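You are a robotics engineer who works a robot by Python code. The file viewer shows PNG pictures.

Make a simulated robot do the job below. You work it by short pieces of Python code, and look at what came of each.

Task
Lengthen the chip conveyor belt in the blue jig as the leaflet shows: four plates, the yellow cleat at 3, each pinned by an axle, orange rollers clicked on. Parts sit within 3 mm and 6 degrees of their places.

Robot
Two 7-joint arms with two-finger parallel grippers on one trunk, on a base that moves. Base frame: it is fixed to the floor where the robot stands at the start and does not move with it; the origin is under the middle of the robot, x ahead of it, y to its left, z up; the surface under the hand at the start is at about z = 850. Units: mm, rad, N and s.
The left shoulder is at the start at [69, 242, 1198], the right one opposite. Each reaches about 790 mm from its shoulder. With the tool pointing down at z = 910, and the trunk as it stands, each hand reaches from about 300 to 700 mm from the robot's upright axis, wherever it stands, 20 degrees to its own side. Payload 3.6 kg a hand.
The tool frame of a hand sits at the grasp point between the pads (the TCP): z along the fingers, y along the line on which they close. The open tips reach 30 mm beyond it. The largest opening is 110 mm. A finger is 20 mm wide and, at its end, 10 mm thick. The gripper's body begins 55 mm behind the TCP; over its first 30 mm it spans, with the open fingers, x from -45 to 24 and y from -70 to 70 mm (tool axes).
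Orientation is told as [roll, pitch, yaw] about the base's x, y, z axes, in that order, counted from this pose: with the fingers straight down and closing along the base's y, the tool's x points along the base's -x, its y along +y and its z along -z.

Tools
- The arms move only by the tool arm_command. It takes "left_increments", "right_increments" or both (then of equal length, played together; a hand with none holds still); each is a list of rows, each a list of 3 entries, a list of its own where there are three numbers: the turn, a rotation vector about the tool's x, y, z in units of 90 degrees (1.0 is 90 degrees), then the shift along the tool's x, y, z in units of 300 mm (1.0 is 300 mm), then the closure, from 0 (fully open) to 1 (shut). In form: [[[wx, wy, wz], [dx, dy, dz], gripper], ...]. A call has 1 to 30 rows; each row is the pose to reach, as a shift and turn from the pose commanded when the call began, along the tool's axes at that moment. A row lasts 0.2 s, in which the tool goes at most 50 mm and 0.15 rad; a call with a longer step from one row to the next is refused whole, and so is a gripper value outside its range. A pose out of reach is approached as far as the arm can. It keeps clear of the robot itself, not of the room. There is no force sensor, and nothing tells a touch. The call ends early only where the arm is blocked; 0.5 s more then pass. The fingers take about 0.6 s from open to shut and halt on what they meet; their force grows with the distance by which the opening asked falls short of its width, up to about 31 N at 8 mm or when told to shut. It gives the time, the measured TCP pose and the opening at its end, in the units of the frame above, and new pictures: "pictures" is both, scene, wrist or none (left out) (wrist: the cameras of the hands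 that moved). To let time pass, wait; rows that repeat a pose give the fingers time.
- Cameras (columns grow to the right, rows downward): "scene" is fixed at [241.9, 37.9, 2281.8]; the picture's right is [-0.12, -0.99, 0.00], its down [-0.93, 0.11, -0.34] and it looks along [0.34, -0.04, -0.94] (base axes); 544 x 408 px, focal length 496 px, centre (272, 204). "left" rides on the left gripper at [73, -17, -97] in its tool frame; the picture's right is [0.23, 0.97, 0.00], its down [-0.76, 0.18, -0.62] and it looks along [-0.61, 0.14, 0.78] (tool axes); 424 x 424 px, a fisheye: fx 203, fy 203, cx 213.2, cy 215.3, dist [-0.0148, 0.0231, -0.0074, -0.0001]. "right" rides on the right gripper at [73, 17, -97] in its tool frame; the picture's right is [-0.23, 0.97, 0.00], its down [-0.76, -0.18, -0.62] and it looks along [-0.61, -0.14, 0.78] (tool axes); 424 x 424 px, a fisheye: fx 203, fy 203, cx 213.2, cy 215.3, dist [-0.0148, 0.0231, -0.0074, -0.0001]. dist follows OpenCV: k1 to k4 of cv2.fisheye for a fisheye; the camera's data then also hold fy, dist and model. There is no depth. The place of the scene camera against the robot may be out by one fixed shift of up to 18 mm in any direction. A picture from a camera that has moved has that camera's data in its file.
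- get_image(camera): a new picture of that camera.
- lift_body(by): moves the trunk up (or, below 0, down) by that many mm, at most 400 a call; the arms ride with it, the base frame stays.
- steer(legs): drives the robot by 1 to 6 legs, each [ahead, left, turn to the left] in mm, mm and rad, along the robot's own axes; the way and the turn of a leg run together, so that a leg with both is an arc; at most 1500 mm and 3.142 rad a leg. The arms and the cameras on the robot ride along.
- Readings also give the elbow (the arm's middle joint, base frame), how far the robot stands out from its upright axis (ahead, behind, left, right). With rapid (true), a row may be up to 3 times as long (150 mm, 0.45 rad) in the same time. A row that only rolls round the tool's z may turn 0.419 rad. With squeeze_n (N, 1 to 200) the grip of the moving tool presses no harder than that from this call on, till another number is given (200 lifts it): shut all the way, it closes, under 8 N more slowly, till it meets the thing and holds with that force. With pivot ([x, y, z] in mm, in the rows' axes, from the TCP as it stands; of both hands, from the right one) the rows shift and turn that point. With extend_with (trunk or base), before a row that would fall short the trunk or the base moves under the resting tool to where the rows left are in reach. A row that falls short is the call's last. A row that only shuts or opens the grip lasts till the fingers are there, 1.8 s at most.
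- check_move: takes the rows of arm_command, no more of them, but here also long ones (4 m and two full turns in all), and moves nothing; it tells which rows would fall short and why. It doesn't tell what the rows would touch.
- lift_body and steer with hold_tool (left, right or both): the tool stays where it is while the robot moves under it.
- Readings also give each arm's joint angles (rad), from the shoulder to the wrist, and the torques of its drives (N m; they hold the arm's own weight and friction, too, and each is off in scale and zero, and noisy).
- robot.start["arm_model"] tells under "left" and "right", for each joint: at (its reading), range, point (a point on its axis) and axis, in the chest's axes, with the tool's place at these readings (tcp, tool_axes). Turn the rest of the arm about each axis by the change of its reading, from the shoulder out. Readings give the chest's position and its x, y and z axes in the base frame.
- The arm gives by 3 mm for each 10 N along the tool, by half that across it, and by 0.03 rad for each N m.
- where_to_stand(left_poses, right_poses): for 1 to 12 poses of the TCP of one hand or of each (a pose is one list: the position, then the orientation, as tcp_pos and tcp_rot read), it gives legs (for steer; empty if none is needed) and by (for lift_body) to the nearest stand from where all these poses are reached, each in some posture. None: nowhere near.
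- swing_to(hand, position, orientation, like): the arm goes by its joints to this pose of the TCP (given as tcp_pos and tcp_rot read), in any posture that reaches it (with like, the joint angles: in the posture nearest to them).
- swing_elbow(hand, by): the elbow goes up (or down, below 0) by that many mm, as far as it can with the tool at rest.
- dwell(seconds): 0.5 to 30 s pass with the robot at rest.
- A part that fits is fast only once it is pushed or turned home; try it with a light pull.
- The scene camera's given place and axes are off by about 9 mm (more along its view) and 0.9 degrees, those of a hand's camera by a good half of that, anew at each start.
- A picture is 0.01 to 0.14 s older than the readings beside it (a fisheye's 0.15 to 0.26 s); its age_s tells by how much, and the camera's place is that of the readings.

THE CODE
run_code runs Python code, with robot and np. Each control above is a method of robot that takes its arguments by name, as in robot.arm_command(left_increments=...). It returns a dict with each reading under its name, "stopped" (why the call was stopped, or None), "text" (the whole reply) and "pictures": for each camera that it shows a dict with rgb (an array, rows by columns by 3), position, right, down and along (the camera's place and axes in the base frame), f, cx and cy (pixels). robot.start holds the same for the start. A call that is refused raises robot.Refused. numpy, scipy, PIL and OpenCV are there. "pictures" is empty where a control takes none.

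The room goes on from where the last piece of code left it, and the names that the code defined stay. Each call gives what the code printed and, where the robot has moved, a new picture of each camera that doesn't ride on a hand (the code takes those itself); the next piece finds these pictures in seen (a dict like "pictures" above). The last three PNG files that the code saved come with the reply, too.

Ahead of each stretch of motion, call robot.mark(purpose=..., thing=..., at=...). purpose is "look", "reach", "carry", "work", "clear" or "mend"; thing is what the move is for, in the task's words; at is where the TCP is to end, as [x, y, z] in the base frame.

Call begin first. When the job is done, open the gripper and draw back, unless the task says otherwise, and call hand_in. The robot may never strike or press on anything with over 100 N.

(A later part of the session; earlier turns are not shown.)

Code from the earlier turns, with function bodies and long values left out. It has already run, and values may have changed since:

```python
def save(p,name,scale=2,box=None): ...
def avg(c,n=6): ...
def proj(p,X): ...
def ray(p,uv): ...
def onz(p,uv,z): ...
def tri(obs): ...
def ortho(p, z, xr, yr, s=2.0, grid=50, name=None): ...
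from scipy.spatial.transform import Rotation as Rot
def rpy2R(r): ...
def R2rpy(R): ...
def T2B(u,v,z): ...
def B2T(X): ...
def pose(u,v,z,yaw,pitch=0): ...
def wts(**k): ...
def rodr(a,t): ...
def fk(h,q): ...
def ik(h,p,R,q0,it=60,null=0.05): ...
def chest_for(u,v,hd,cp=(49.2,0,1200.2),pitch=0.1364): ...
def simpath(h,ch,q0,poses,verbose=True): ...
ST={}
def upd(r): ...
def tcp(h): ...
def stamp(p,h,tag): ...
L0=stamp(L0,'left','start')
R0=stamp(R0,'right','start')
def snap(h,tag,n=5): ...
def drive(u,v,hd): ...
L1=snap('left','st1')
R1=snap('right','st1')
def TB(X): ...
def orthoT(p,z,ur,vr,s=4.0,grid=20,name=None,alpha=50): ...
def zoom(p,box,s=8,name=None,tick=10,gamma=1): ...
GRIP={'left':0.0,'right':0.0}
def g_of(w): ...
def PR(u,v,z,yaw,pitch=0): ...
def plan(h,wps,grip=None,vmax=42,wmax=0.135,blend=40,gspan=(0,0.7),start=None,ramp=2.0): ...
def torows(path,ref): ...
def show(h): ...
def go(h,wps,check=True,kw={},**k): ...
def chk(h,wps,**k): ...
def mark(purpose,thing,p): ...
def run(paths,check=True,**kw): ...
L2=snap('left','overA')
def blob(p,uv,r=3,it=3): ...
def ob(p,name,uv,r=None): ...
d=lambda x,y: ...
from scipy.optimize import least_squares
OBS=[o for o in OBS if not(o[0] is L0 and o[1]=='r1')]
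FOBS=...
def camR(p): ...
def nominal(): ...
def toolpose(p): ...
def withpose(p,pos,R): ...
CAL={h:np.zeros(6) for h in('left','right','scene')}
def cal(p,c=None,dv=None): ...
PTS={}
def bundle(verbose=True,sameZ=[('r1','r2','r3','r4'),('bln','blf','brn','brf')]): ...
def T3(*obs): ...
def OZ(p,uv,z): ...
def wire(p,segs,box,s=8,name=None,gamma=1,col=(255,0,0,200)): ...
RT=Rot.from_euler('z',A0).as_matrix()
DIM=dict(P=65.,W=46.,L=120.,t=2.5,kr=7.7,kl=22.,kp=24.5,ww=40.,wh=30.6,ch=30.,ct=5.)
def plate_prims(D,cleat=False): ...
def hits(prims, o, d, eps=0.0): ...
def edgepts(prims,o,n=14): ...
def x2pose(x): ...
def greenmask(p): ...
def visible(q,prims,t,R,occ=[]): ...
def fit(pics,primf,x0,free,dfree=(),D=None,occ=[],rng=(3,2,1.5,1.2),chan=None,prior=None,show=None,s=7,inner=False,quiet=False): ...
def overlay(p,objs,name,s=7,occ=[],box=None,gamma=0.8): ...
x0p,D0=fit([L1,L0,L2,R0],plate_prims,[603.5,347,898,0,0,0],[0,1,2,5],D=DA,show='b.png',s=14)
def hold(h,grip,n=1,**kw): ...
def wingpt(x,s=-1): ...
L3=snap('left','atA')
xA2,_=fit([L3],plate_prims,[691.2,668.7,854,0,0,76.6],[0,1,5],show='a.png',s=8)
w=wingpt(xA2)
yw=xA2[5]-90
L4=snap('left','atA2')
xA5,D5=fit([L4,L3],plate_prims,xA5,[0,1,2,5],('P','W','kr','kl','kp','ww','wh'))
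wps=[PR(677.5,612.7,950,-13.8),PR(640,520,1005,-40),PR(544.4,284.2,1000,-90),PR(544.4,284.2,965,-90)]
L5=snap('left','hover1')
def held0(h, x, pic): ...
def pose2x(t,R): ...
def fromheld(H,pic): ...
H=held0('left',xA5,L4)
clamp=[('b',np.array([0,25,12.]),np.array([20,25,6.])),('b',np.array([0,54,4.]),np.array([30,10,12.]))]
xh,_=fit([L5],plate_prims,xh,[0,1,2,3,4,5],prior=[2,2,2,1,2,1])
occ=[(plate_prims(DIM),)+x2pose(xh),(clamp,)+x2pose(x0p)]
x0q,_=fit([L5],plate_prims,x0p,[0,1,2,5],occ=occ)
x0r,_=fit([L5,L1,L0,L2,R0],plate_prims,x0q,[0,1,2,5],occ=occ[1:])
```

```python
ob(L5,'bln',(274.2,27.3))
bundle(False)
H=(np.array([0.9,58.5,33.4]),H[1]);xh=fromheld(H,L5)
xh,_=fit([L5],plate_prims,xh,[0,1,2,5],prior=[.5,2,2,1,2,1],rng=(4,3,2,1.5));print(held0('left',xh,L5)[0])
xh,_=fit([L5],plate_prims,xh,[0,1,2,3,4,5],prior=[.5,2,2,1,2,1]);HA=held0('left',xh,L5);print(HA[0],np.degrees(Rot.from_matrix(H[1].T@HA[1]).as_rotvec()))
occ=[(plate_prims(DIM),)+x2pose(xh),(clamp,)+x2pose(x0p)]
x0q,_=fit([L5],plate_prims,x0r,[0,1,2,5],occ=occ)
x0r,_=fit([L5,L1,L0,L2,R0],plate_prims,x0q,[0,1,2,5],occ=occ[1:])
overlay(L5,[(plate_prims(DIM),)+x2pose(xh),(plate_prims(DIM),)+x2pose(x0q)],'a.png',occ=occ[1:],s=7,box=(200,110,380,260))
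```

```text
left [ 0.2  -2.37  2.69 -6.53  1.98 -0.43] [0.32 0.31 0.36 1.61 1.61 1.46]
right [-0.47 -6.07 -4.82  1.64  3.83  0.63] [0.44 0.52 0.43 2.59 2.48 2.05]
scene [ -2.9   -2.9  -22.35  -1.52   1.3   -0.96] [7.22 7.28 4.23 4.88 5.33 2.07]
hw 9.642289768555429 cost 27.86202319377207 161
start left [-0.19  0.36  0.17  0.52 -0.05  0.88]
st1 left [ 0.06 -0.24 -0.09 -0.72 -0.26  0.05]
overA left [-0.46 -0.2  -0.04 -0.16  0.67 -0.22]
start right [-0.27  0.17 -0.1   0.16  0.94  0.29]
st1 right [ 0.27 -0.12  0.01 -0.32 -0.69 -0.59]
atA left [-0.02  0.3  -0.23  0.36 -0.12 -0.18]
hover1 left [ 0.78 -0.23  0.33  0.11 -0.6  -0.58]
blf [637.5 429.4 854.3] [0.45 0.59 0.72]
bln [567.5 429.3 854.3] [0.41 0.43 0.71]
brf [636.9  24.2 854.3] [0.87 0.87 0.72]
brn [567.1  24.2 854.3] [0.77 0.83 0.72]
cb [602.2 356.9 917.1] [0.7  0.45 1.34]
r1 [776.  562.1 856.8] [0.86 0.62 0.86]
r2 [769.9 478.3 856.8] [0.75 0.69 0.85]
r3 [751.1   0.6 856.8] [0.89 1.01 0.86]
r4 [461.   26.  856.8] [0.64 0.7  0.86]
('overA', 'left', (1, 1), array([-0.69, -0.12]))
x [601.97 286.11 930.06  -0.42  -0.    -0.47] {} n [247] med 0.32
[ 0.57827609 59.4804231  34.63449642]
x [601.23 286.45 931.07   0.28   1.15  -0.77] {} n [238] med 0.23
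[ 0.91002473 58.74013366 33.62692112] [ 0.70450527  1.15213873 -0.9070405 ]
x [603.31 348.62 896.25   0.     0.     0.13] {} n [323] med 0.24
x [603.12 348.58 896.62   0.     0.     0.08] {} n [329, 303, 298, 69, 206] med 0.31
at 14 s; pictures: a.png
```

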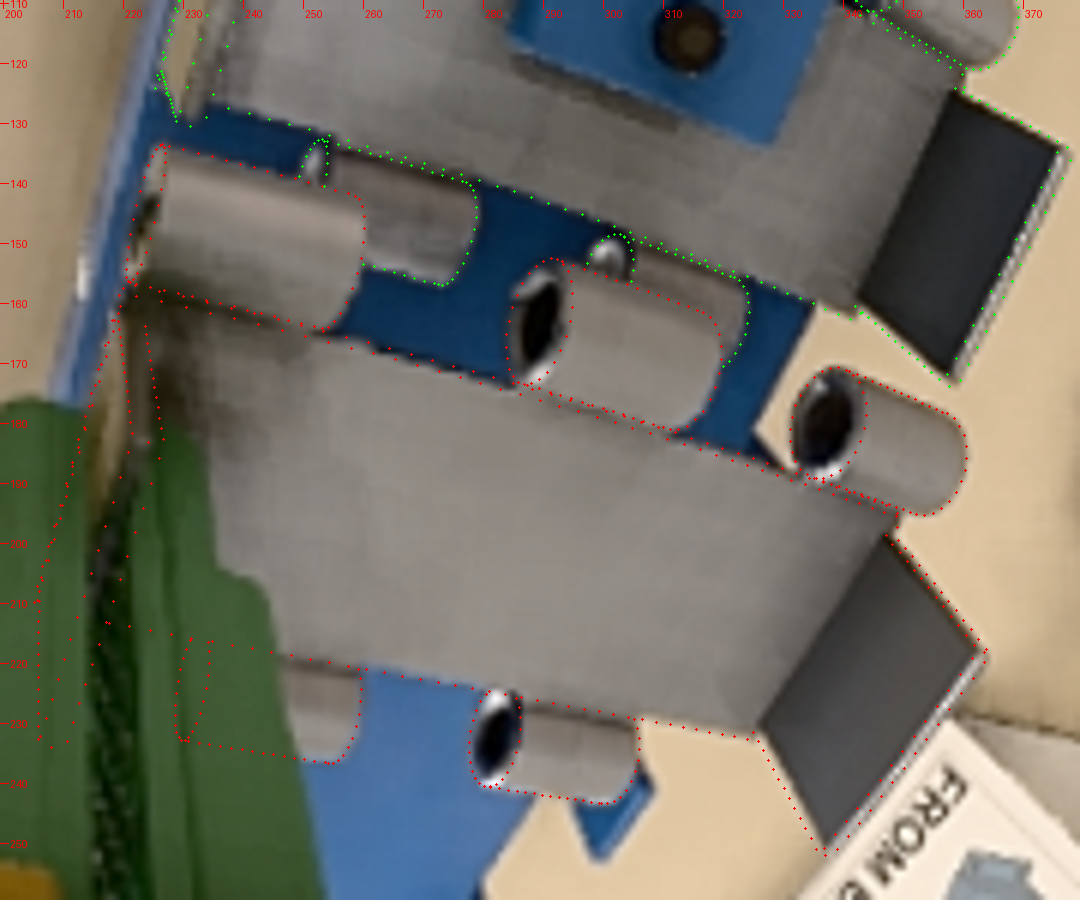

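```python
def tcp_for(h,xnow,xgoal):
    t0,Ra=x2pose(xnow);t1,Rb=x2pose(xgoal);p,R=tcp(h);dR=Rb@Ra.T
    return t1+dR@(p-t0),dR@R
goal=np.array([602.7,284.6,896.3,0,0.3,0.1])
g1=goal+[0,0,18,0,0,0]
go('left',[tcp_for('left',xh,g1)],vmax=15)
L6=snap('left','hover1b')
xh=fromheld(HA,L6);print(xh)
xh,_=fit([L6],plate_prims,xh,[0,1,2,3,4,5],prior=[.3,.3,.3,.3,.3,.3])
occ=[(plate_prims(DIM),)+x2pose(xh),(clamp,)+x2pose(x0p)]
x0q,_=fit([L6],plate_prims,x0r,[0,1,2,5],occ=occ)
overlay(L6,[(plate_prims(DIM),)+x2pose(xh),(plate_prims(DIM),)+x2pose(x0q)],'a.png',occ=occ[1:],s=7,box=(200,110,380,260))
```

```text
t 15.1 rows 3 chest [314.6, 178.1, 1202.0]
left T [543.4 282.8 947.1] rpy [  1.03  -0.17 -89.25] w 3.1 q [1.67, 0.599, -1.772, 2.272, 1.911, -1.714, 1.002] tq [12.08, 1.35, 6.96, 1.32, -0.15, -0.18, -0.07]
[602.61958971 284.67632393 914.189389     0.20131365  -0.03804875   0.14625111]
x [602.57 284.62 914.19   0.27  -0.08   0.11] {} n [233] med 0.26
x [602.63 348.19 899.79   0.     0.    -0.17] {} n [322] med 0.2
at 15 s; pictures: scene, a.png
```

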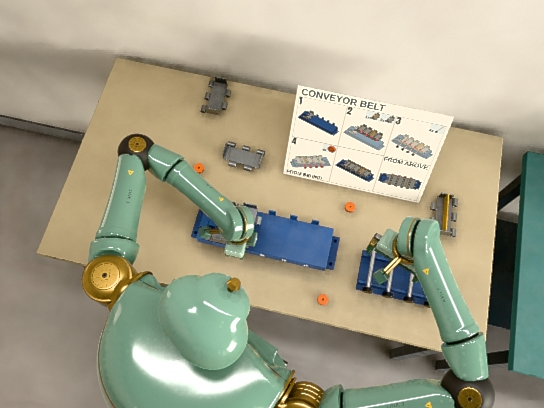

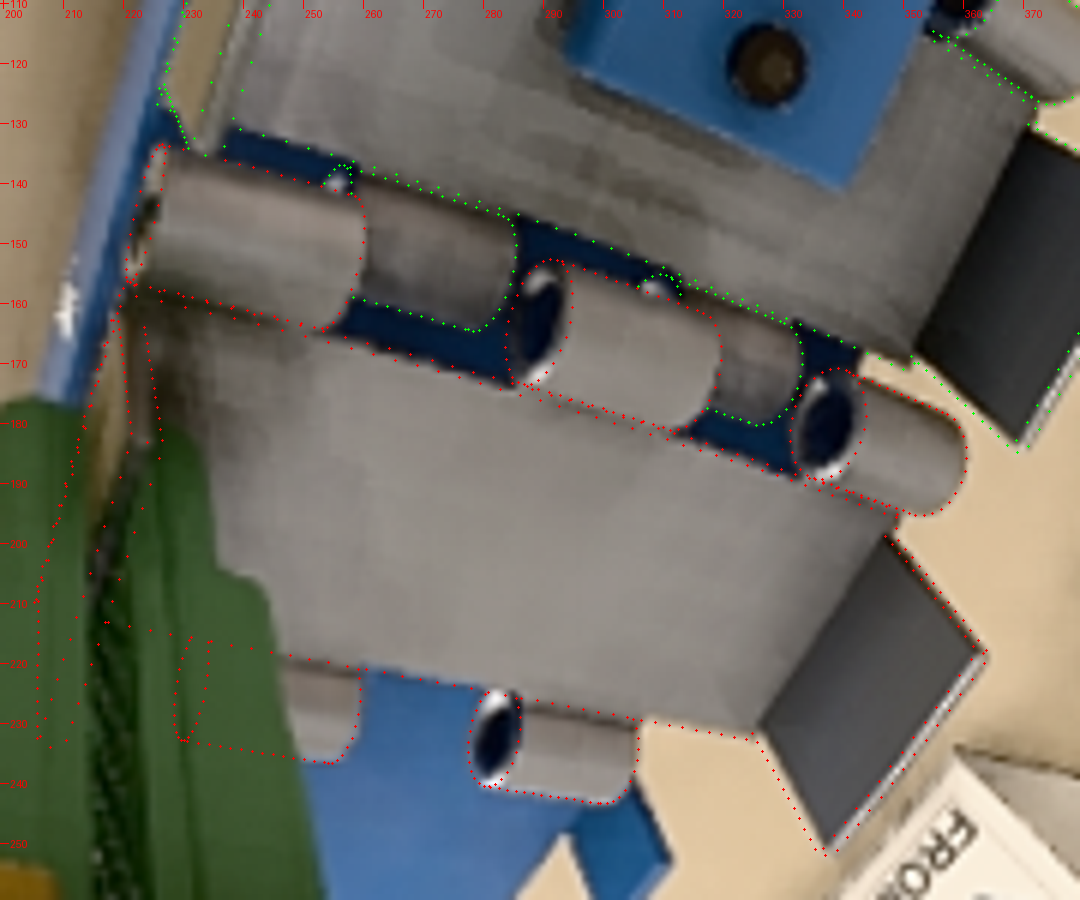

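```python
print(blob(L6,(327.3,120.3),10),proj(cal(L6),PTS['cb']))
print(blob(L5,(313.7,115.5),9),proj(cal(L5),PTS['cb']))
for p in (L5,L6):
    print(B2T(p['tp']),B2T(p['_tool'][0]),B2T(cal(p)['tp']),np.degrees(Rot.from_matrix(p['tR']@p['_tool'][1].T).as_rotvec()))
    oc=[(plate_prims(DIM),)+x2pose(fromheld(HA,p)),(clamp,)+x2pose(x0p)]
    for z in (894,897,900):
        x,_=fit([p],plate_prims,[603,348.4,z,0,0,0],[0,1,2,5],occ=oc,rng=(4,3,2,1.5,1.2))
    x,_=fit([p],plate_prims,x,[0,1,2,3,4,5],occ=oc,rng=(2,1.5,1.2))
    p['xx']=x
overlay(L6,[(plate_prims(DIM),)+x2pose(L6['xx'])],'a.png',occ=oc,s=7)
```

```text
[326.85300997 119.9927411 ] [325.386583   118.65357165]
[313.75996692 115.54604477] [313.91903257 115.67295087]
[542.89146926 286.01297629 964.9       ] [541.76347565 285.7142446  964.52181535] [542.57444568 285.7656436  964.84839435] [ 0.02931285  0.1091487  -0.02647303]
x [603.31 348.62 896.25   0.     0.     0.13] {} n [324] med 0.24
x [603.31 348.62 896.25   0.     0.     0.13] {} n [324] med 0.24
x [603.3  348.62 896.25   0.     0.     0.13] {} n [324] med 0.24
x [603.26 348.56 896.51   0.59   0.54   0.18] {} n [317] med 0.23
[543.43892998 282.80357031 947.1       ] [543.29245325 283.09765035 946.74395765] [543.29245325 283.09765035 946.74395765] [0.00795778 0.00975968 0.00814807]
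x [602.64 348.18 899.75   0.     0.    -0.18] {} n [320] med 0.21
x [602.64 348.18 899.75   0.     0.    -0.18] {} n [320] med 0.2
x [602.63 348.18 899.76   0.     0.    -0.18] {} n [320] med 0.2
x [602.63 348.17 899.81   0.19   0.15  -0.16] {} n [324] med 0.22
at 15 s; pictures: a.png
```

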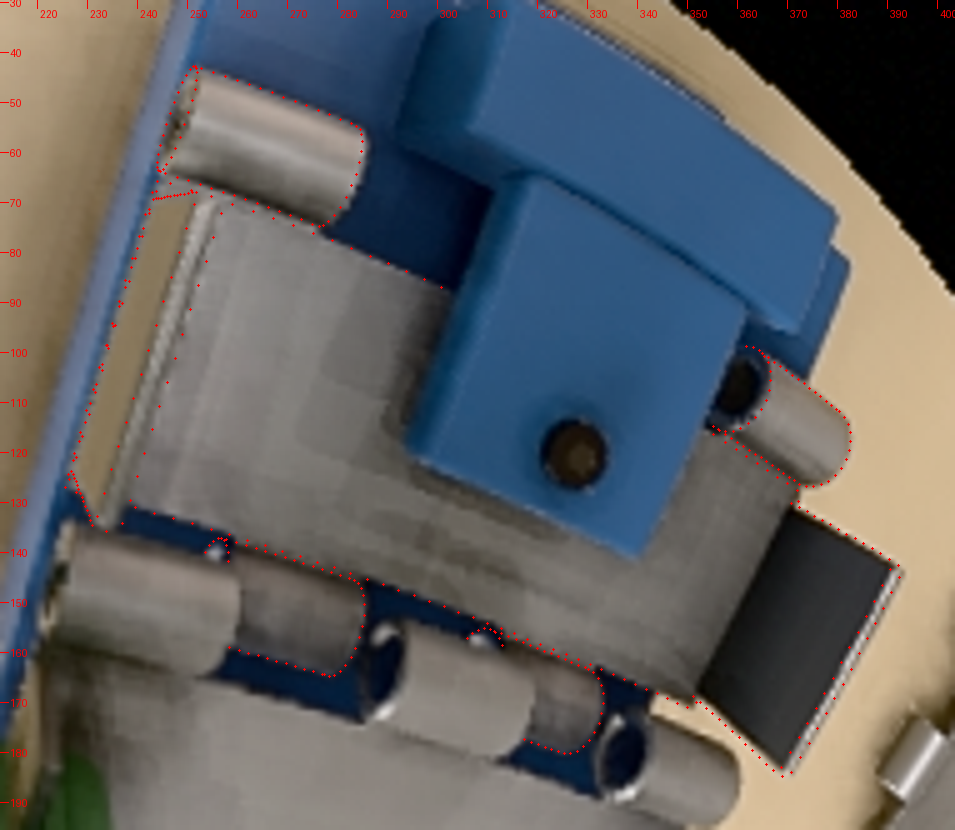

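```python
for i in range(4):
    r=robot.get_image(camera='left');p=r['pictures']['left'];print(p['age_s'],p['position'],blob(p,(327.3,120.3),10),list(r.keys()))
L7=snap('left','hover1c');print(L7['position'],L6['position'])
oc=[(plate_prims(DIM),)+x2pose(fromheld(HA,L7)),(clamp,)+x2pose(x0p)]
x,_=fit([L7],plate_prims,[603,348.4,899,0,0,0],[0,1,2,5],occ=oc,rng=(4,3,2,1.5,1.2))
def fkT(h,q,cp,ca):
    x,R,_,_=fk(h,q);C=np.array(ca);return x,R,C
for C in (np.array(ST['chest axes']),np.array(ST['chest axes']).T):
    print(B2T(np.array(ST['chest position'])+C@fk('left',ST['left_joint angles'])[0]))
```

```text
0.218 [ 615.8  152.6 1043.3] [326.83140512 119.95935348] ['stopped', 'text', 'taken', 'pictures']
0.218 [ 615.8  152.6 1043.3] [326.85798667 119.97926714] ['stopped', 'text', 'taken', 'pictures']
0.218 [ 615.8  152.6 1043.3] [326.87057706 119.98427693] ['stopped', 'text', 'taken', 'pictures']
0.218 [ 615.8  152.6 1043.3] [326.86065809 120.01114729] ['stopped', 'text', 'taken', 'pictures']
[ 615.8  152.6 1043.3] [ 615.8  152.6 1043.3]
x [602.63 348.18 899.74   0.     0.    -0.18] {} n [320] med 0.2
[ 324.34338184  620.08707417 1013.73991436]
[544.2801123  281.41129908 946.54545009]
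at 15 s; pictures: none, as the robot has not moved
```

```python
upd(robot.dwell(seconds=0.5));show('left')
L7=snap('left','hover1c');print(L7['position'],L7['age_s'],blob(L7,(327.3,120.3),10))
oc=[(plate_prims(DIM),)+x2pose(fromheld(HA,L7)),(clamp,)+x2pose(x0p)]
x,_=fit([L7],plate_prims,[603,348.4,899,0,0,0],[0,1,2,5],occ=oc,rng=(4,3,2,1.5,1.2))
```

```text
left T [543.5 282.9 947.2] rpy [  1.03  -0.17 -89.25] w 3.1 q [1.67, 0.599, -1.77, 2.272, 1.913, -1.714, 1.002] tq [12.3, 0.61, 6.3, 0.37, -0.15, -0.24, -0.05]
[ 616.   152.7 1043.4] 0.193 [327.33269388 120.43387514]
x [602.63 348.26 900.75   0.     0.    -0.13] {} n [317] med 0.28
at 16 s; pictures: scene
```

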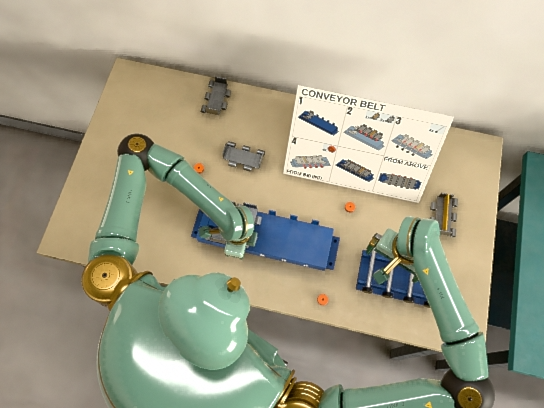

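```python
def look(h,tag,n=4):
    upd(robot.dwell(seconds=0.5));return snap(h,tag,n)
x0s=x.copy()
xh=fromheld(HA,L7);print(xh)
goal=np.array([602.4,284.3,900.3,0.2,0,-0.05])
go('left',[tcp_for('left',xh,goal)],vmax=7)
L8=look('left','set1')
xh=fromheld(HA,L8);print(xh)
xh,_=fit([L8],plate_prims,xh,[0,1,2,3,4,5],prior=[.5,.5,.5,.5,.5,.5])
oc=[(plate_prims(DIM),)+x2pose(xh),(clamp,)+x2pose(x0s)]
x,_=fit([L8],plate_prims,x0s,[0,1,2,5],occ=oc)
zoom(L8,(200,90,400,270),6,'a.png',gamma=0.8)
```

```text
[602.68452475 284.8073445  914.26106052   0.19635584  -0.01179489   0.13981563]
t 16.6 rows 4 chest [314.6, 178.3, 1202.0]
left T [543.3 281.1 934.5] rpy [  1.03  -0.11 -89.25] w 3.1 q [1.639, 0.592, -1.784, 2.258, 1.871, -1.707, 0.998] tq [12.13, -0.03, 5.34, 0.19, -0.12, -0.19, 0.01]
[601.99583352 283.62629347 901.74338511   0.37933558   0.03457658   0.15678115]
x [601.94 284.78 902.38  -0.59   0.04  -0.12] {} n [227] med 0.28
x [601.88 347.61 900.63   0.     0.    -0.09] {} n [296] med 0.22
at 17 s; pictures: scene, a.png
```

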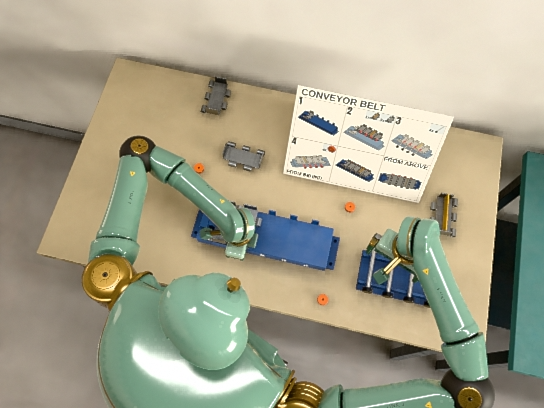

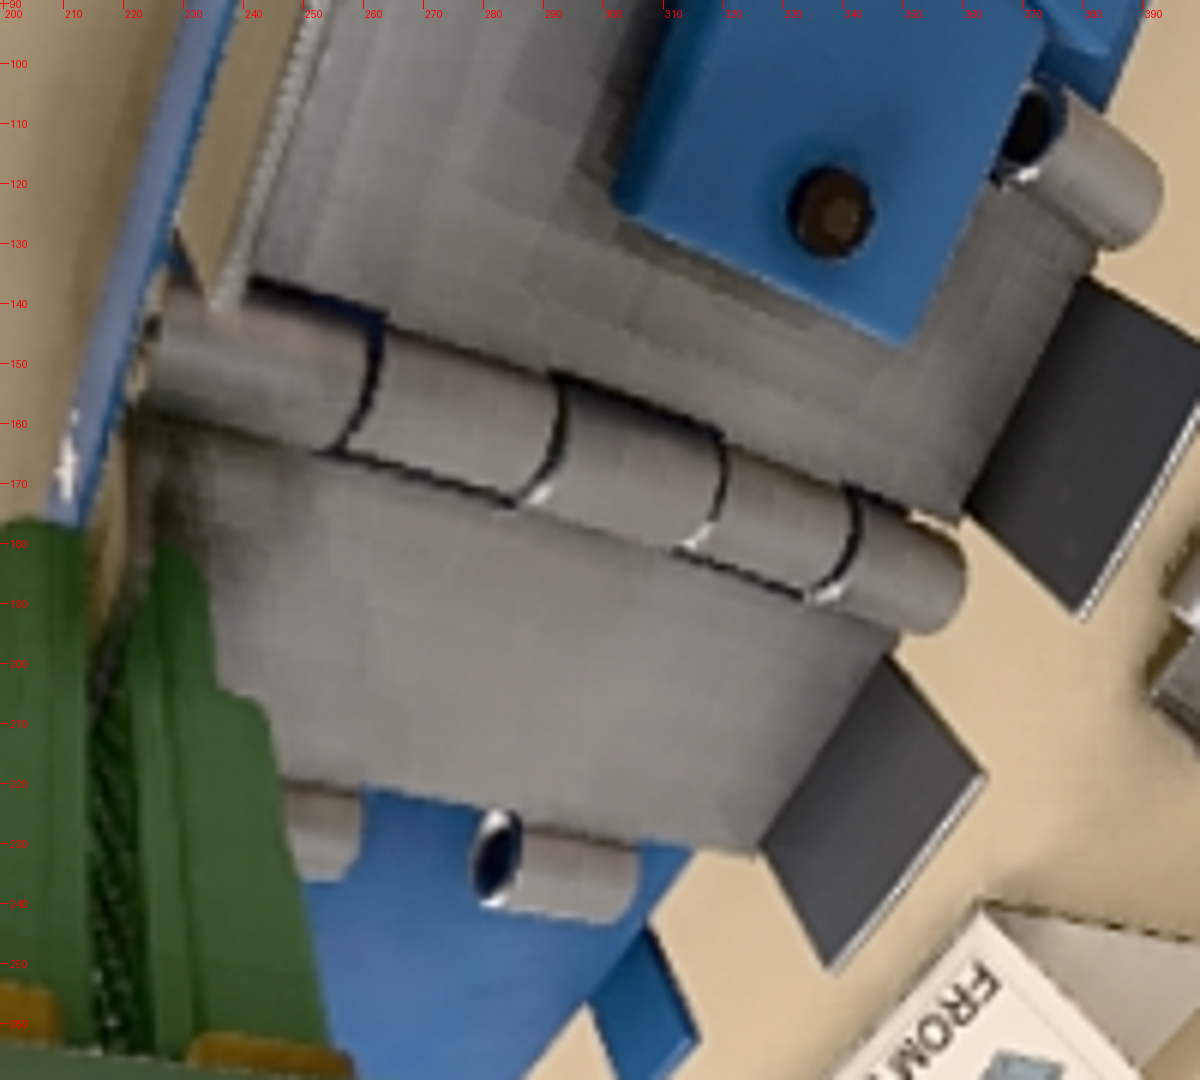

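```python
xB,_=fit([L1],plate_prims,[840,355,857,0,0,-94],[0,1,5],rng=(4,3,2,1.5))
wB=wingpt(xB);print(wB)
mark('clear','plate 1',T2B(543.3,281.1,985))
hold('left',22)
mark('reach','second grey plate',T2B(wB[0],wB[1],892))
p,R=tcp('left')
go('left',[(p+[0,0,62],R),PR(wB[0]-25,wB[1],990,xB[5]-90+10),PR(wB[0]-25,wB[1],955,xB[5]-90)],blend=22,grip=26)
L9=look('left','overB')
xB2,_=fit([L9],plate_prims,xB,[0,1,2,5],rng=(5,4,3,2,1.5,1.2),show='a.png')
save(L9,'l.png',2)
```

```text
x [834.97 353.5  857.     0.     0.   -93.23] {} n [347] med 0.28
[838.27305194 412.16170657 857.        ]
left T [543.3 281.1 934.1] rpy [  1.09  -0.29 -89.19] w 21.7 q [1.635, 0.595, -1.782, 2.262, 1.864, -1.703, 0.997] tq [11.3, 1.26, 4.98, 0.89, -0.33, -0.21, -0.05]
t 22.0 rows 16 chest [314.2, 179.6, 1202.1]
left T [815.  411.4 953.3] rpy [ -0.17  -0.29 176.6 ] w 25.1 q [1.424, 0.824, -1.304, 1.419, 2.016, -1.958, -1.651] tq [15.28, 3.04, 6.55, 1.31, 0.12, -0.09, 0.0]
x [834.42 355.7  855.36   0.     0.   -93.23] {} n [433] med 0.24
at 23 s; pictures: scene, a.png, l.png
```

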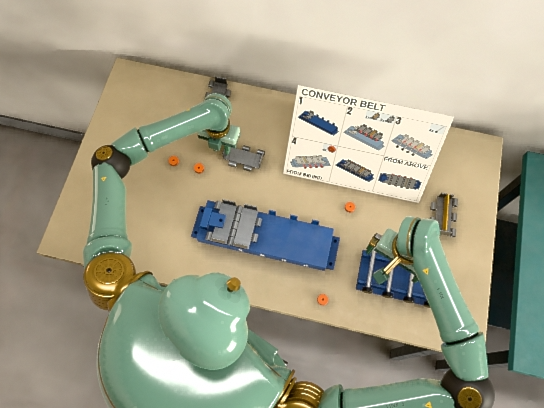

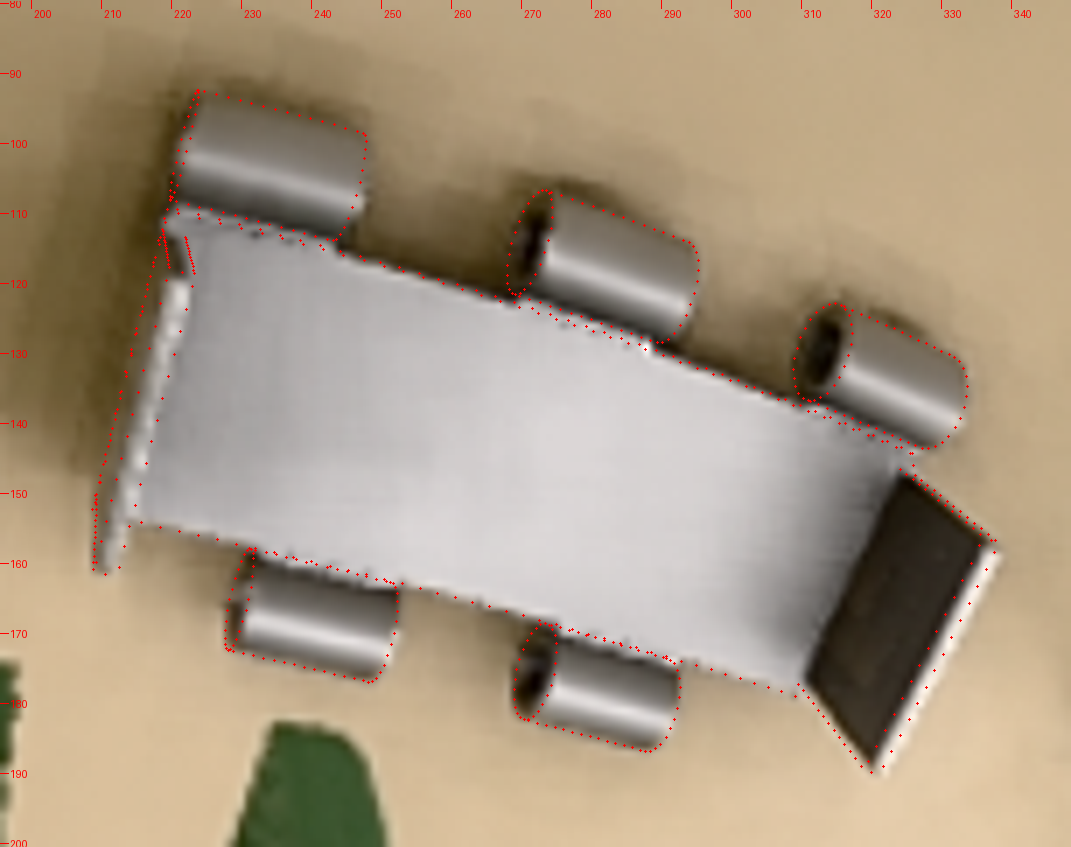

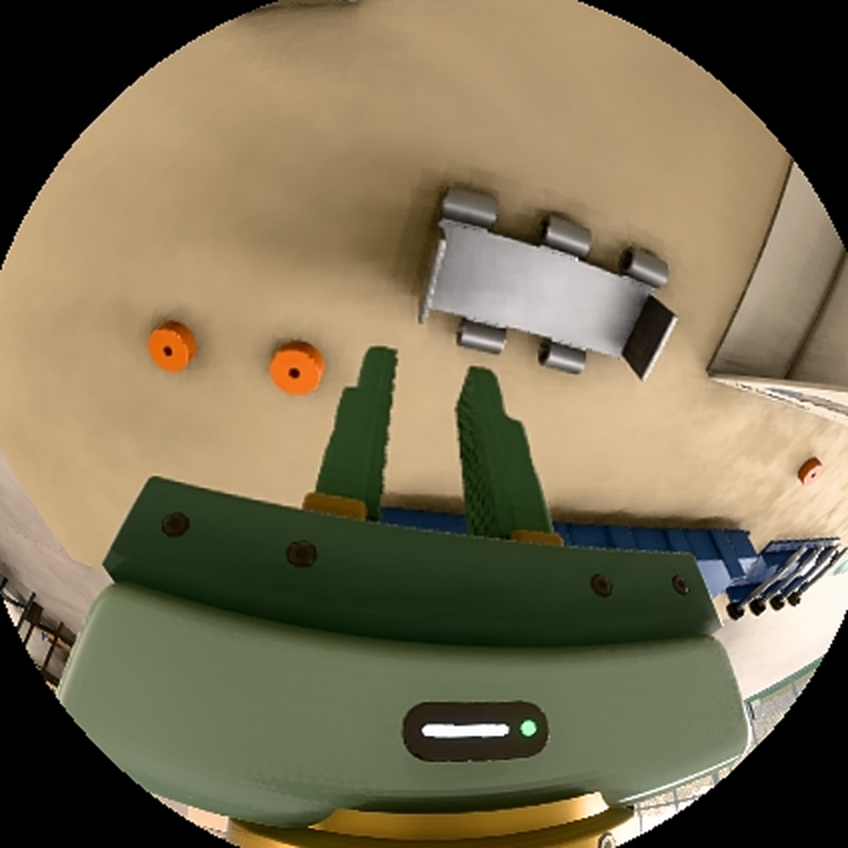

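```python
def bundle(verbose=False,sameZ=[('r1','r2','r3','r4'),('bln','blf','brn','brf')],extra=None):
    names=sorted({o[1] for o in OBS});views=[]
    for o in OBS:
        if o[0]['hand']!='scene' and not any(o[0] is v for v in views): views.append(o[0])
    vi={id(v):i for i,v in enumerate(views)}
    X0=[PTS[n] if n in PTS else tri([(cal(o[0]),o[2]) for o in OBS if o[1]==n])[0] for n in names]
    hs=['left','right','scene'];nv=len(views)
    SG=np.array([v.get('sig',[.45,.45,.45,1.2,1.2,1.2]) for v in views])
    x0=np.r_[np.concatenate([CAL[h] for h in hs]),9.6,np.ravel([v.get('dv',np.zeros(6)) for v in views]),np.ravel(X0)]
    def f(x,det=False):
        C={h:x[6*i:6*i+6] for i,h in enumerate(hs)};hw=x[18];DV=x[19:19+6*nv].reshape(-1,6);X=dict(zip(names,x[19+6*nv:].reshape(-1,3)))
        cache={};res=[];dd=[]
        for p,n,uv in OBS:
            if id(p) not in cache: cache[id(p)]=cal(p,C[p['hand']],DV[vi[id(p)]] if id(p) in vi else None)
            e=proj(cache[id(p)],X[n])-uv;res.append(e/0.3);dd.append((p['tag'],p['hand'],n,e))
        for p,(sx,sy),uv in FOBS:
            q=cache[id(p)] if id(p) in cache else cal(p,C[p['hand']]);e=proj(q,q['tp']+q['tR']@np.array([sx*hw,sy*p['grip']/2,30]))-uv;res.append(e/0.4);dd.append((p['tag'],p['hand'],(sx,sy),e))
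        for h in hs: res.append(C[h]/(np.array([3,3,3,6,6,6]) if h!='scene' else np.array([12,12,12,10,10,10])))
        res.append((DV/SG).ravel());res.append([(hw-10)/0.5])
        for g in sameZ:
            z=np.array([X[n][2] for n in g if n in X]);res.append((z-z.mean())/0.1)
        return dd if det else np.concatenate(res)
    s=least_squares(f,x0,loss='soft_l1',f_scale=2)
    x=s.x;sd=np.sqrt(np.diag(np.linalg.inv(s.jac.T@s.jac)))
    for i,h in enumerate(hs): CAL[h]=x[6*i:6*i+6];print(h,np.round(CAL[h],2),np.round(sd[6*i:6*i+6],2))
    print('hw',round(x[18],2),'cost',round(s.cost,1),len(s.fun))
    for i,v in enumerate(views):
        v['dv']=x[19+6*i:25+6*i]
        if verbose or np.abs(v['dv'][:3]).max()>0.7: print(v['tag'],v['hand'],np.round(v['dv'],1))
    for i,n in enumerate(names): PTS[n]=x[19+6*nv+3*i:22+6*nv+3*i]
    print({n:np.round(B2T(PTS[n]),1).tolist() for n in names})
    for dd in f(x,True):
        if np.abs(dd[3]).max()>0.7: print(dd)
for p in (L2,L3,L5): p['sig']=[2,2,4,3,3,3]
for p in (L1,R1): p['sig']=[2,2,.5,1.5,1.5,4]
ob(L7,'cb',(327.3,120.3),10);ob(L8,'cb',(338,125),11)
print(ob(L9,'r1',(83.7,175.3),3),ob(L9,'r2',(146.7,186),4),ob(L9,'r3',(406.3,237),2))
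OBS.pop()
bundle(True)
xB2,_=fit([L9],plate_prims,xB2,[0,1,2,5])
xh=fromheld(HA,L7)
oc=[(plate_prims(DIM),)+x2pose(xh),(clamp,)+x2pose(x0s)]
x,_=fit([L7],plate_prims,x0s,[0,1,2,5],occ=oc)
```

```text
[ 83.55260648 175.21685973] [146.7268412  186.11184307] [406.17036719 237.31023573]
left [ 0.12 -2.78  2.79 -6.93  1.71 -4.75] [0.35 0.34 0.36 1.85 1.8  1.79]
right [ 0.03 -6.6  -4.66 -0.39  0.41 -2.1 ] [0.46 0.52 0.46 2.73 2.78 2.02]
scene [  1.02  -4.64 -24.62  -1.42   3.19   4.35] [7.24 7.22 4.37 4.91 5.38 2.32]
hw 9.64 cost 23.3 187
start left [-0.1  0.2  0.4 -0.3 -0.2  1. ]
st1 left [-0.3  0.1 -0.1 -0.   0.   1.7]
overA left [-1.9 -0.2 -0.8  0.1 -0.  -1.3]
start right [ 0.   0.2 -0.   0.2  0.   0.3]
st1 right [ 1.3  0.5 -0.   0.1 -0.1 -2.7]
atA left [-1.1  0.7 -0.5  0.2  0.4 -0.1]
hover1 left [ 0.4 -0.8  3.4  0.3 -0.3 -0.3]
hover1c left [-0.3 -0.1 -0.2 -0.1  0.1  0. ]
set1 left [ 0.4  0.1  0.2  0.1 -0.2 -0.1]
overB left [ 0.1 -0.4 -0.3 -0.6 -0.1 -0.1]
{'blf': [636.7, 429.8, 854.6], 'bln': [567.1, 429.5, 854.6], 'brf': [638.2, 25.6, 854.6], 'brn': [568.4, 25.4, 854.6], 'cb': [601.3, 356.5, 920.4], 'r1': [772.7, 562.1, 858.8], 'r2': [767.2, 479.2, 858.8], 'r3': [751.5, 2.6, 858.8], 'r4': [462.2, 26.6, 858.8]}
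x [834.89 355.43 855.04   0.     0.   -93.  ] {} n [435] med 0.23
x [602.06 348.22 900.52   0.     0.     0.11] {} n [317] med 0.27
at 23 s; pictures: none, as the robot has not moved
```

```python
w=wingpt(xB2);yw=xB2[5]-90
mark('reach','second grey plate',T2B(w[0],w[1],890))
go('left',[PR(w[0],w[1],928,yw),PR(w[0],w[1],890,yw)],vmax=25,blend=10)
L10=look('left','atB')
xB3,_=fit([L10],plate_prims,xB2,[0,1,2,5],show='a.png',s=5)
print(held0('left',xB3,L10)[0])
```

```text
t 23.8 rows 5 chest [314.1, 179.7, 1202.1]
left T [837.6 414.  889. ] rpy [  0.11   0.11 176.95] w 24.9 q [1.304, 0.74, -1.269, 1.225, 1.848, -1.798, -1.838] tq [15.02, 3.27, 5.7, 1.91, 0.08, 0.14, -0.01]
x [834.95 356.75 854.51   0.     0.   -93.29] {} n [267] med 0.29
[ 0.67980955 58.47454242 34.60068873]
at 24 s; pictures: scene, a.png
```

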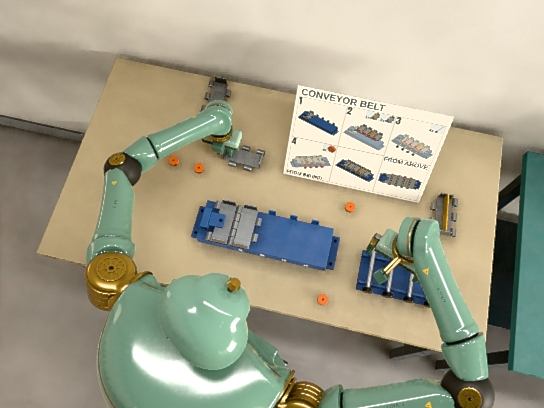

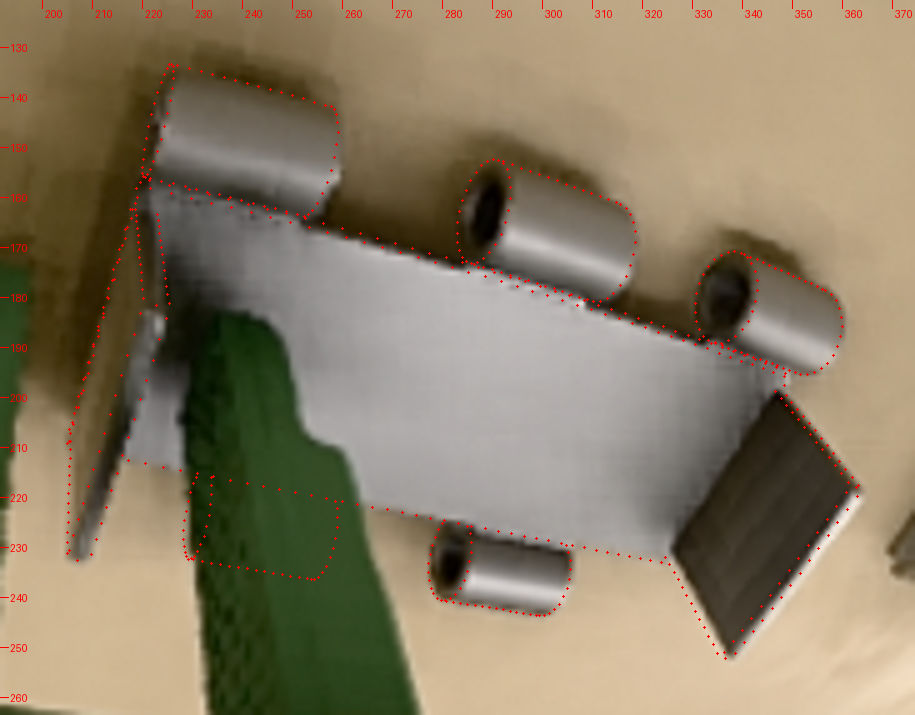

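```python
HB=held0('left',xB3,L10)
hold('left',0)
def tcp_from(H,x):
    t,R=x2pose(x);Rt=R@H[1].T;return t-Rt@H[0],Rt
HB=(HB[0]+[0,0,0.5],HA[1])
tgt=tcp_from(HB,[602.2,220.2,922,0,0,0])
mark('carry','second grey plate to place 2',tcp_from(HB,[602.2,220.2,900,0,0,0])[0])
go('left',[PR(837.6,414,935,yw),PR(770,380,995,-170),(tgt[0]+[0,0,35],tgt[1]),tgt],blend=25)
L11=look('left','hover2')
xh=fromheld(HB,L11);print(xh)
xh,_=fit([L11],plate_prims,xh,[0,1,2,3,4,5],prior=[.5,1,1,1,1,1]);HB=held0('left',xh,L11);print(HB[0])
oc=[(plate_prims(DIM),)+x2pose(xh),(clamp,)+x2pose(x0s),(plate_prims(DIM),)+x2pose(x0s)]
x1,_=fit([L11],plate_prims,[602.1,284.3,900.3,0,0,0],[0,1,2,5],occ=oc)
x0,_=fit([L11],plate_prims,x0s,[0,1,2,5],occ=oc[:2]+[(plate_prims(DIM),)+x2pose(x1)])
overlay(L11,[(plate_prims(DIM),)+x2pose(x) for x in (xh,x1,x0)],'a.png',occ=oc[1:2],s=5)
```

```text
left T [838.  413.8 889. ] rpy [  0.11   0.23 176.95] w 2.6 q [1.304, 0.74, -1.269, 1.225, 1.847, -1.798, -1.84] tq [14.88, 3.16, 5.01, 1.12, 0.0, -0.13, -0.03]
t 28.7 rows 17 chest [314.1, 179.4, 1202.1]
left T [542.3 219.  956.4] rpy [  0.52  -0.23 -89.13] w 2.7 q [1.726, 0.389, -1.775, 2.094, 1.981, -1.667, 1.004] tq [13.54, 1.2, 7.03, 0.1, -0.02, -0.09, -0.07]
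[600.20868419 221.58220591 921.19584054   0.0403781    0.52423973   0.19141863]
x [600.39 221.49 922.83   0.02   0.67   0.27] {} n [228] med 0.24
[ 0.58043715 58.67209391 33.46433985]
x [602.56 284.01 900.68   0.     0.     0.48] {} n [372] med 0.23
x [601.72 348.25 901.38   0.     0.     0.26] {} n [201] med 0.28
at 29 s; pictures: scene, a.png
```

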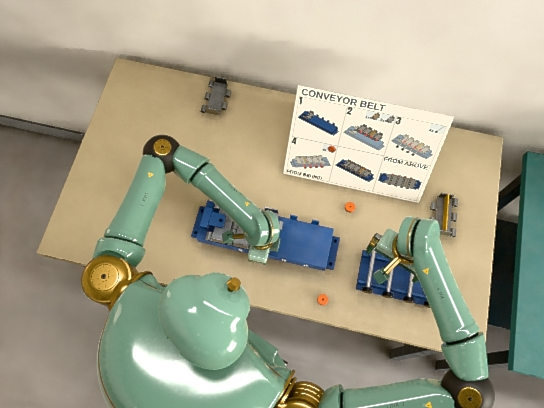

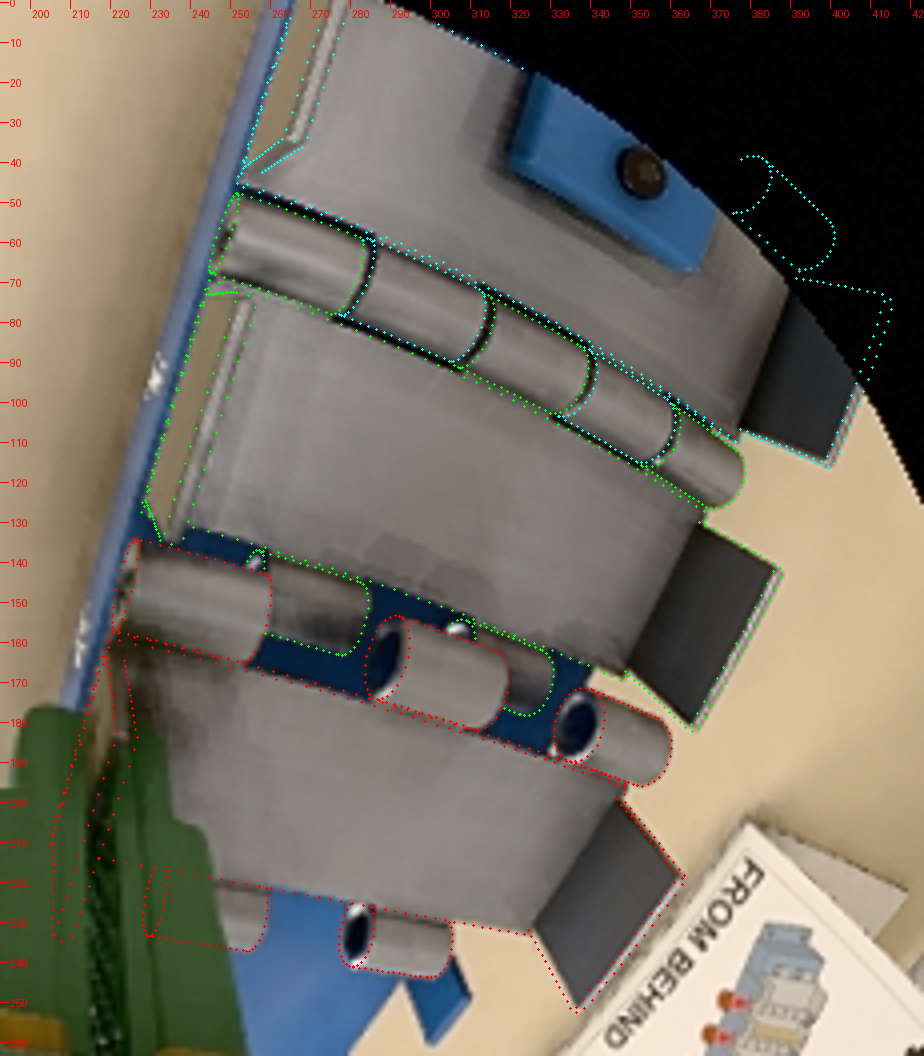

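```python
goal=np.array([602.5,220.0,900.5,0,0.3,0.35])
go('left',[tcp_for('left',xh,goal+[0,0,18,0,0,0]),tcp_for('left',xh,goal)],vmax=7,blend=1.5)
L12=look('left','set2')
xh=fromheld(HB,L12);print(xh)
xh,_=fit([L12],plate_prims,xh,[0,1,2,3,4,5],prior=[.5,.5,.5,.5,.5,.5],occ=[(plate_prims(DIM),)+x2pose(x1)])
oc=[(plate_prims(DIM),)+x2pose(xh),(plate_prims(DIM),)+x2pose(x0)]
x1,_=fit([L12],plate_prims,x1,[0,1,2,5],occ=oc)
zoom(L12,(200,40,400,270),5,'a.png',gamma=0.8)
```

```text
t 30.6 rows 6 chest [313.5, 180.2, 1201.4]
left T [543.3 217.3 938.5] rpy [  3.72  -0.29 -89.08] w 4.2 q [1.7, 0.365, -1.813, 2.093, 1.887, -1.665, 1.044] tq [9.81, 1.83, 3.79, -1.06, 0.2, 0.14, -0.21]
[603.81676555 219.87153106 908.76328267   0.05181731  -2.61239828   0.37136031]
x [604.07 220.13 912.27   0.09  -5.59   0.64] {} n [232] med 0.28
x [603.22 284.02 901.05   0.     0.     1.28] {} n [349] med 0.26
at 31 s; pictures: scene, a.png
```

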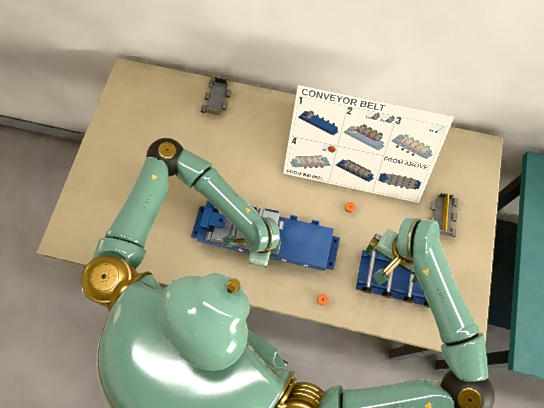

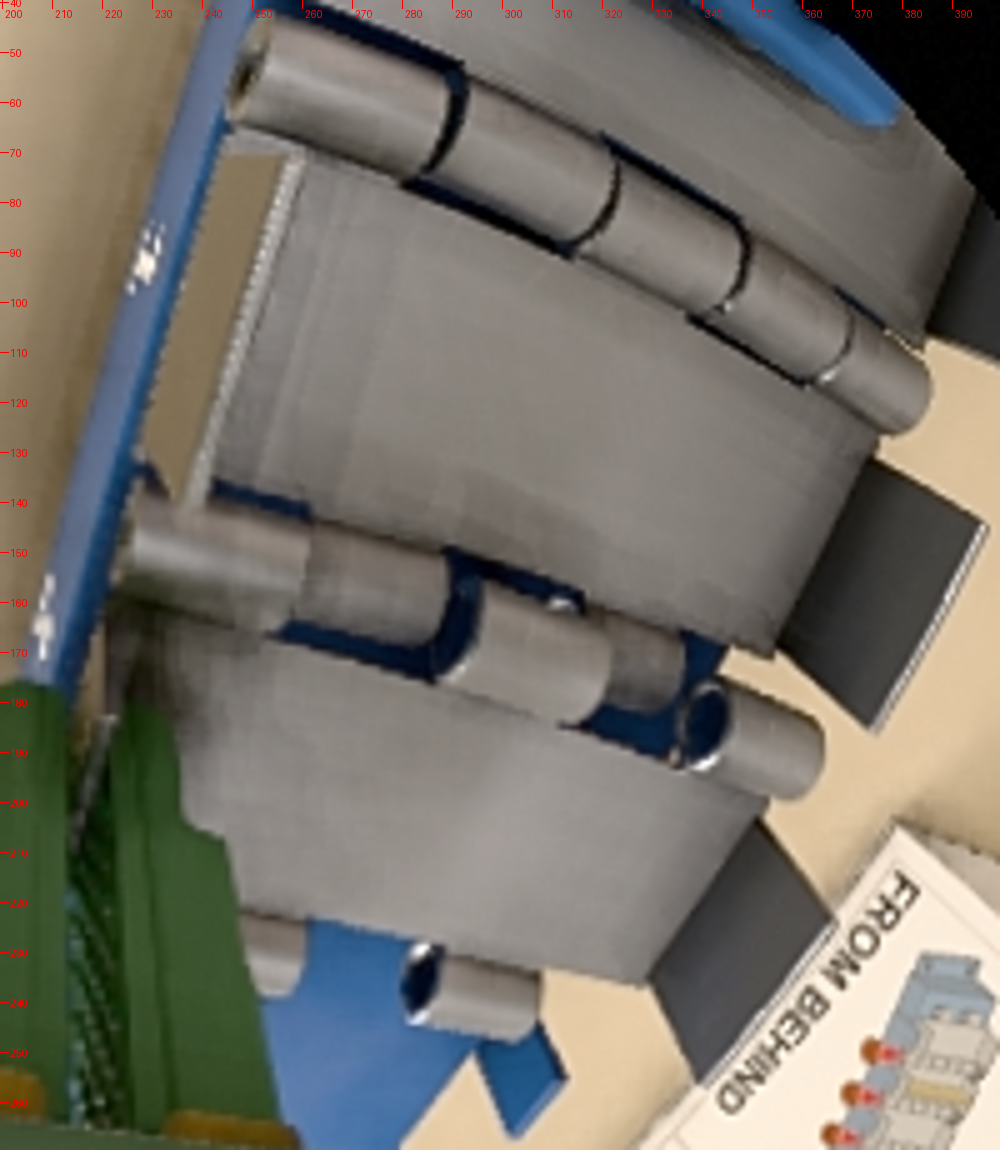

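```python
mark('mend','second grey plate, caught on the back stop',T2B(542.5,217.5,953))
def rel(h,steps,grip=None,**kw):
    g=GRIP[h] if grip is None else g_of(grip)
    rows=[[(np.radians(s[3:6])/(np.pi/2)).tolist() if len(s)>3 else [0,0,0],(np.array(s[:3],float)/300).tolist(),g] for s in steps]
    r=upd(robot.arm_command(**{h+'_increments':rows},**kw));GRIP[h]=g
    if r['stopped']:print('STOPPED',r['stopped'])
    show(h);return r
rel('left',[(0,0,-6),(0,-0.3,-14),(0,-1.3,-19)])
L13=look('left','hover2b')
xh=fromheld(HB,L13);print(xh)
xh,_=fit([L13],plate_prims,xh,[0,1,2,3,4,5],prior=[.5,1,1,1,1,1]);print(held0('left',xh,L13)[0])
oc=[(plate_prims(DIM),)+x2pose(xh),(clamp,)+x2pose(x0s),(plate_prims(DIM),)+x2pose(x0s)]
x1,_=fit([L13],plate_prims,x1,[0,1,2,5],occ=oc)
x0,_=fit([L13],plate_prims,x0s,[0,1,2,5],occ=oc[:2]+[(plate_prims(DIM),)+x2pose(x1)])
overlay(L13,[(plate_prims(DIM),)+x2pose(x) for x in (xh,x1,x0)],'a.png',occ=oc[1:2],s=5)
```

```text
left T [543.  218.2 952.1] rpy [  1.03  -0.34 -89.13] w 2.6 q [1.724, 0.384, -1.784, 2.091, 1.962, -1.66, 1.005] tq [13.16, 0.5, 7.45, 0.02, 0.03, -0.12, -0.04]
[601.93288591 220.00061994 919.75443546  -0.01643563  -0.00512275   0.41396718]
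x [601.92 220.07 919.68   0.14  -0.24   0.52] {} n [238] med 0.26
[ 0.64714721 58.6563748  33.54073307]
x [602.61 283.61 900.41   0.     0.     1.36] {} n [382] med 0.23
x [601.68 348.3  901.25   0.     0.     0.54] {} n [184] med 0.29
at 33 s; pictures: scene, a.png
```

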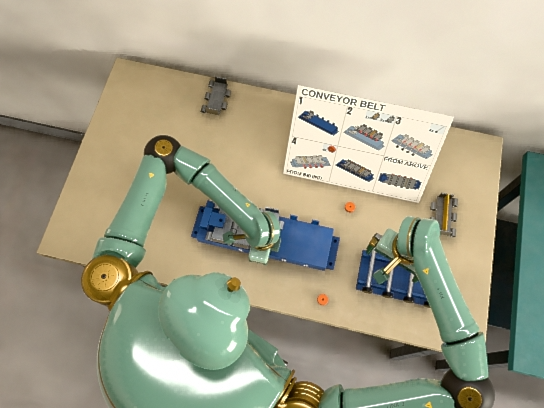

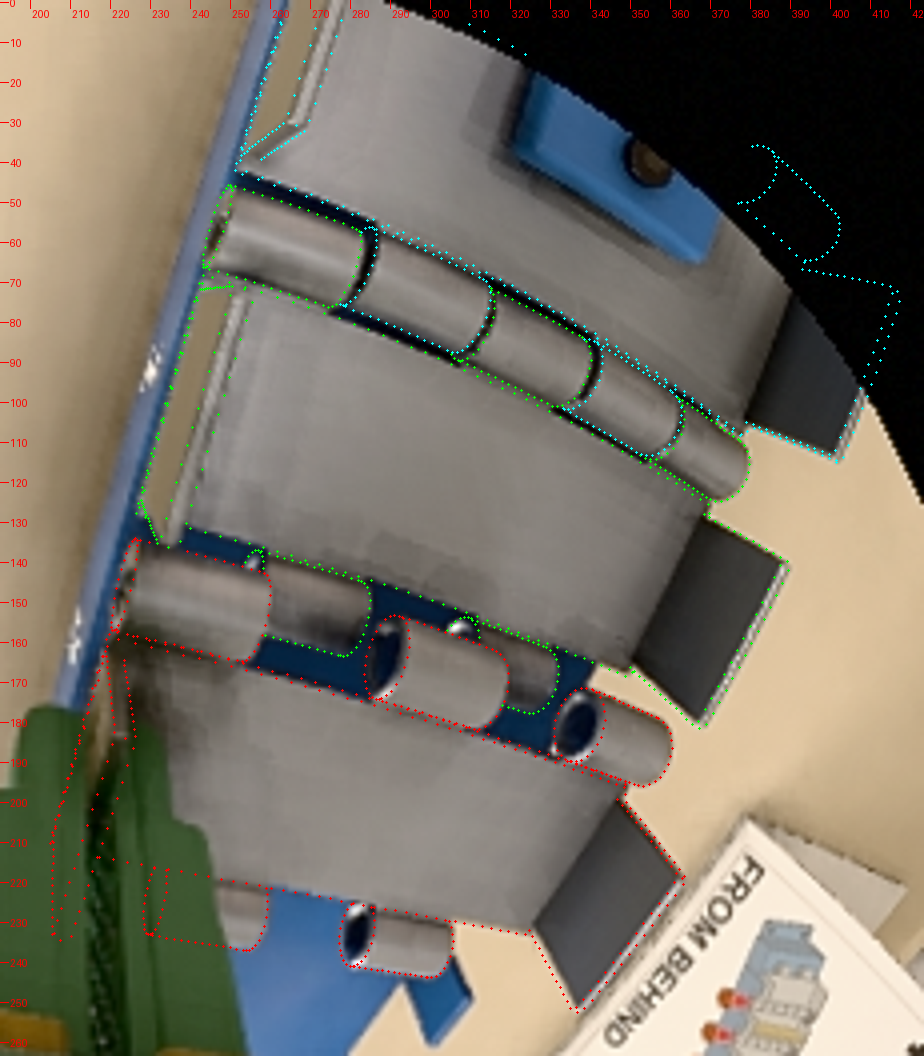

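```python
HB=held0('left',xh,L13)
mark('carry','second grey plate to place 2',T2B(543,218,934))
rel('left',[(0,0.1,3),(0,0.1,6.5),(0,0.1,9.5)])
L14=look('left','hover2c')
xh=fromheld(HB,L14);print(xh)
xh,_=fit([L14],plate_prims,xh,[0,1,2,3,4,5],prior=[.5,1,1,1,1,1]);print(held0('left',xh,L14)[0])
oc=[(plate_prims(DIM),)+x2pose(xh),(plate_prims(DIM),)+x2pose(x0)]
x1,_=fit([L14],plate_prims,x1,[0,1,2,5],occ=oc)
zoom(L14,(200,40,400,270),4,'a.png',gamma=0.8)
```

```text
left T [542.3 218.2 947.1] rpy [  2.23   0.06 -89.08] w 2.6 q [1.721, 0.368, -1.801, 2.087, 1.944, -1.667, 1.026] tq [11.01, 0.0, 4.24, -0.46, -0.23, 0.18, -0.15]
[601.7561512  220.25663415 916.20370693   0.77411124  -1.25315467   0.59626325]
x [601.79 220.46 916.57   1.14  -1.59   0.74] {} n [232] med 0.29
[ 0.85322164 58.70551869 33.17737707]
x [603.09 283.12 900.49   0.     0.     1.25] {} n [351] med 0.21
at 34 s; pictures: scene, a.png
```

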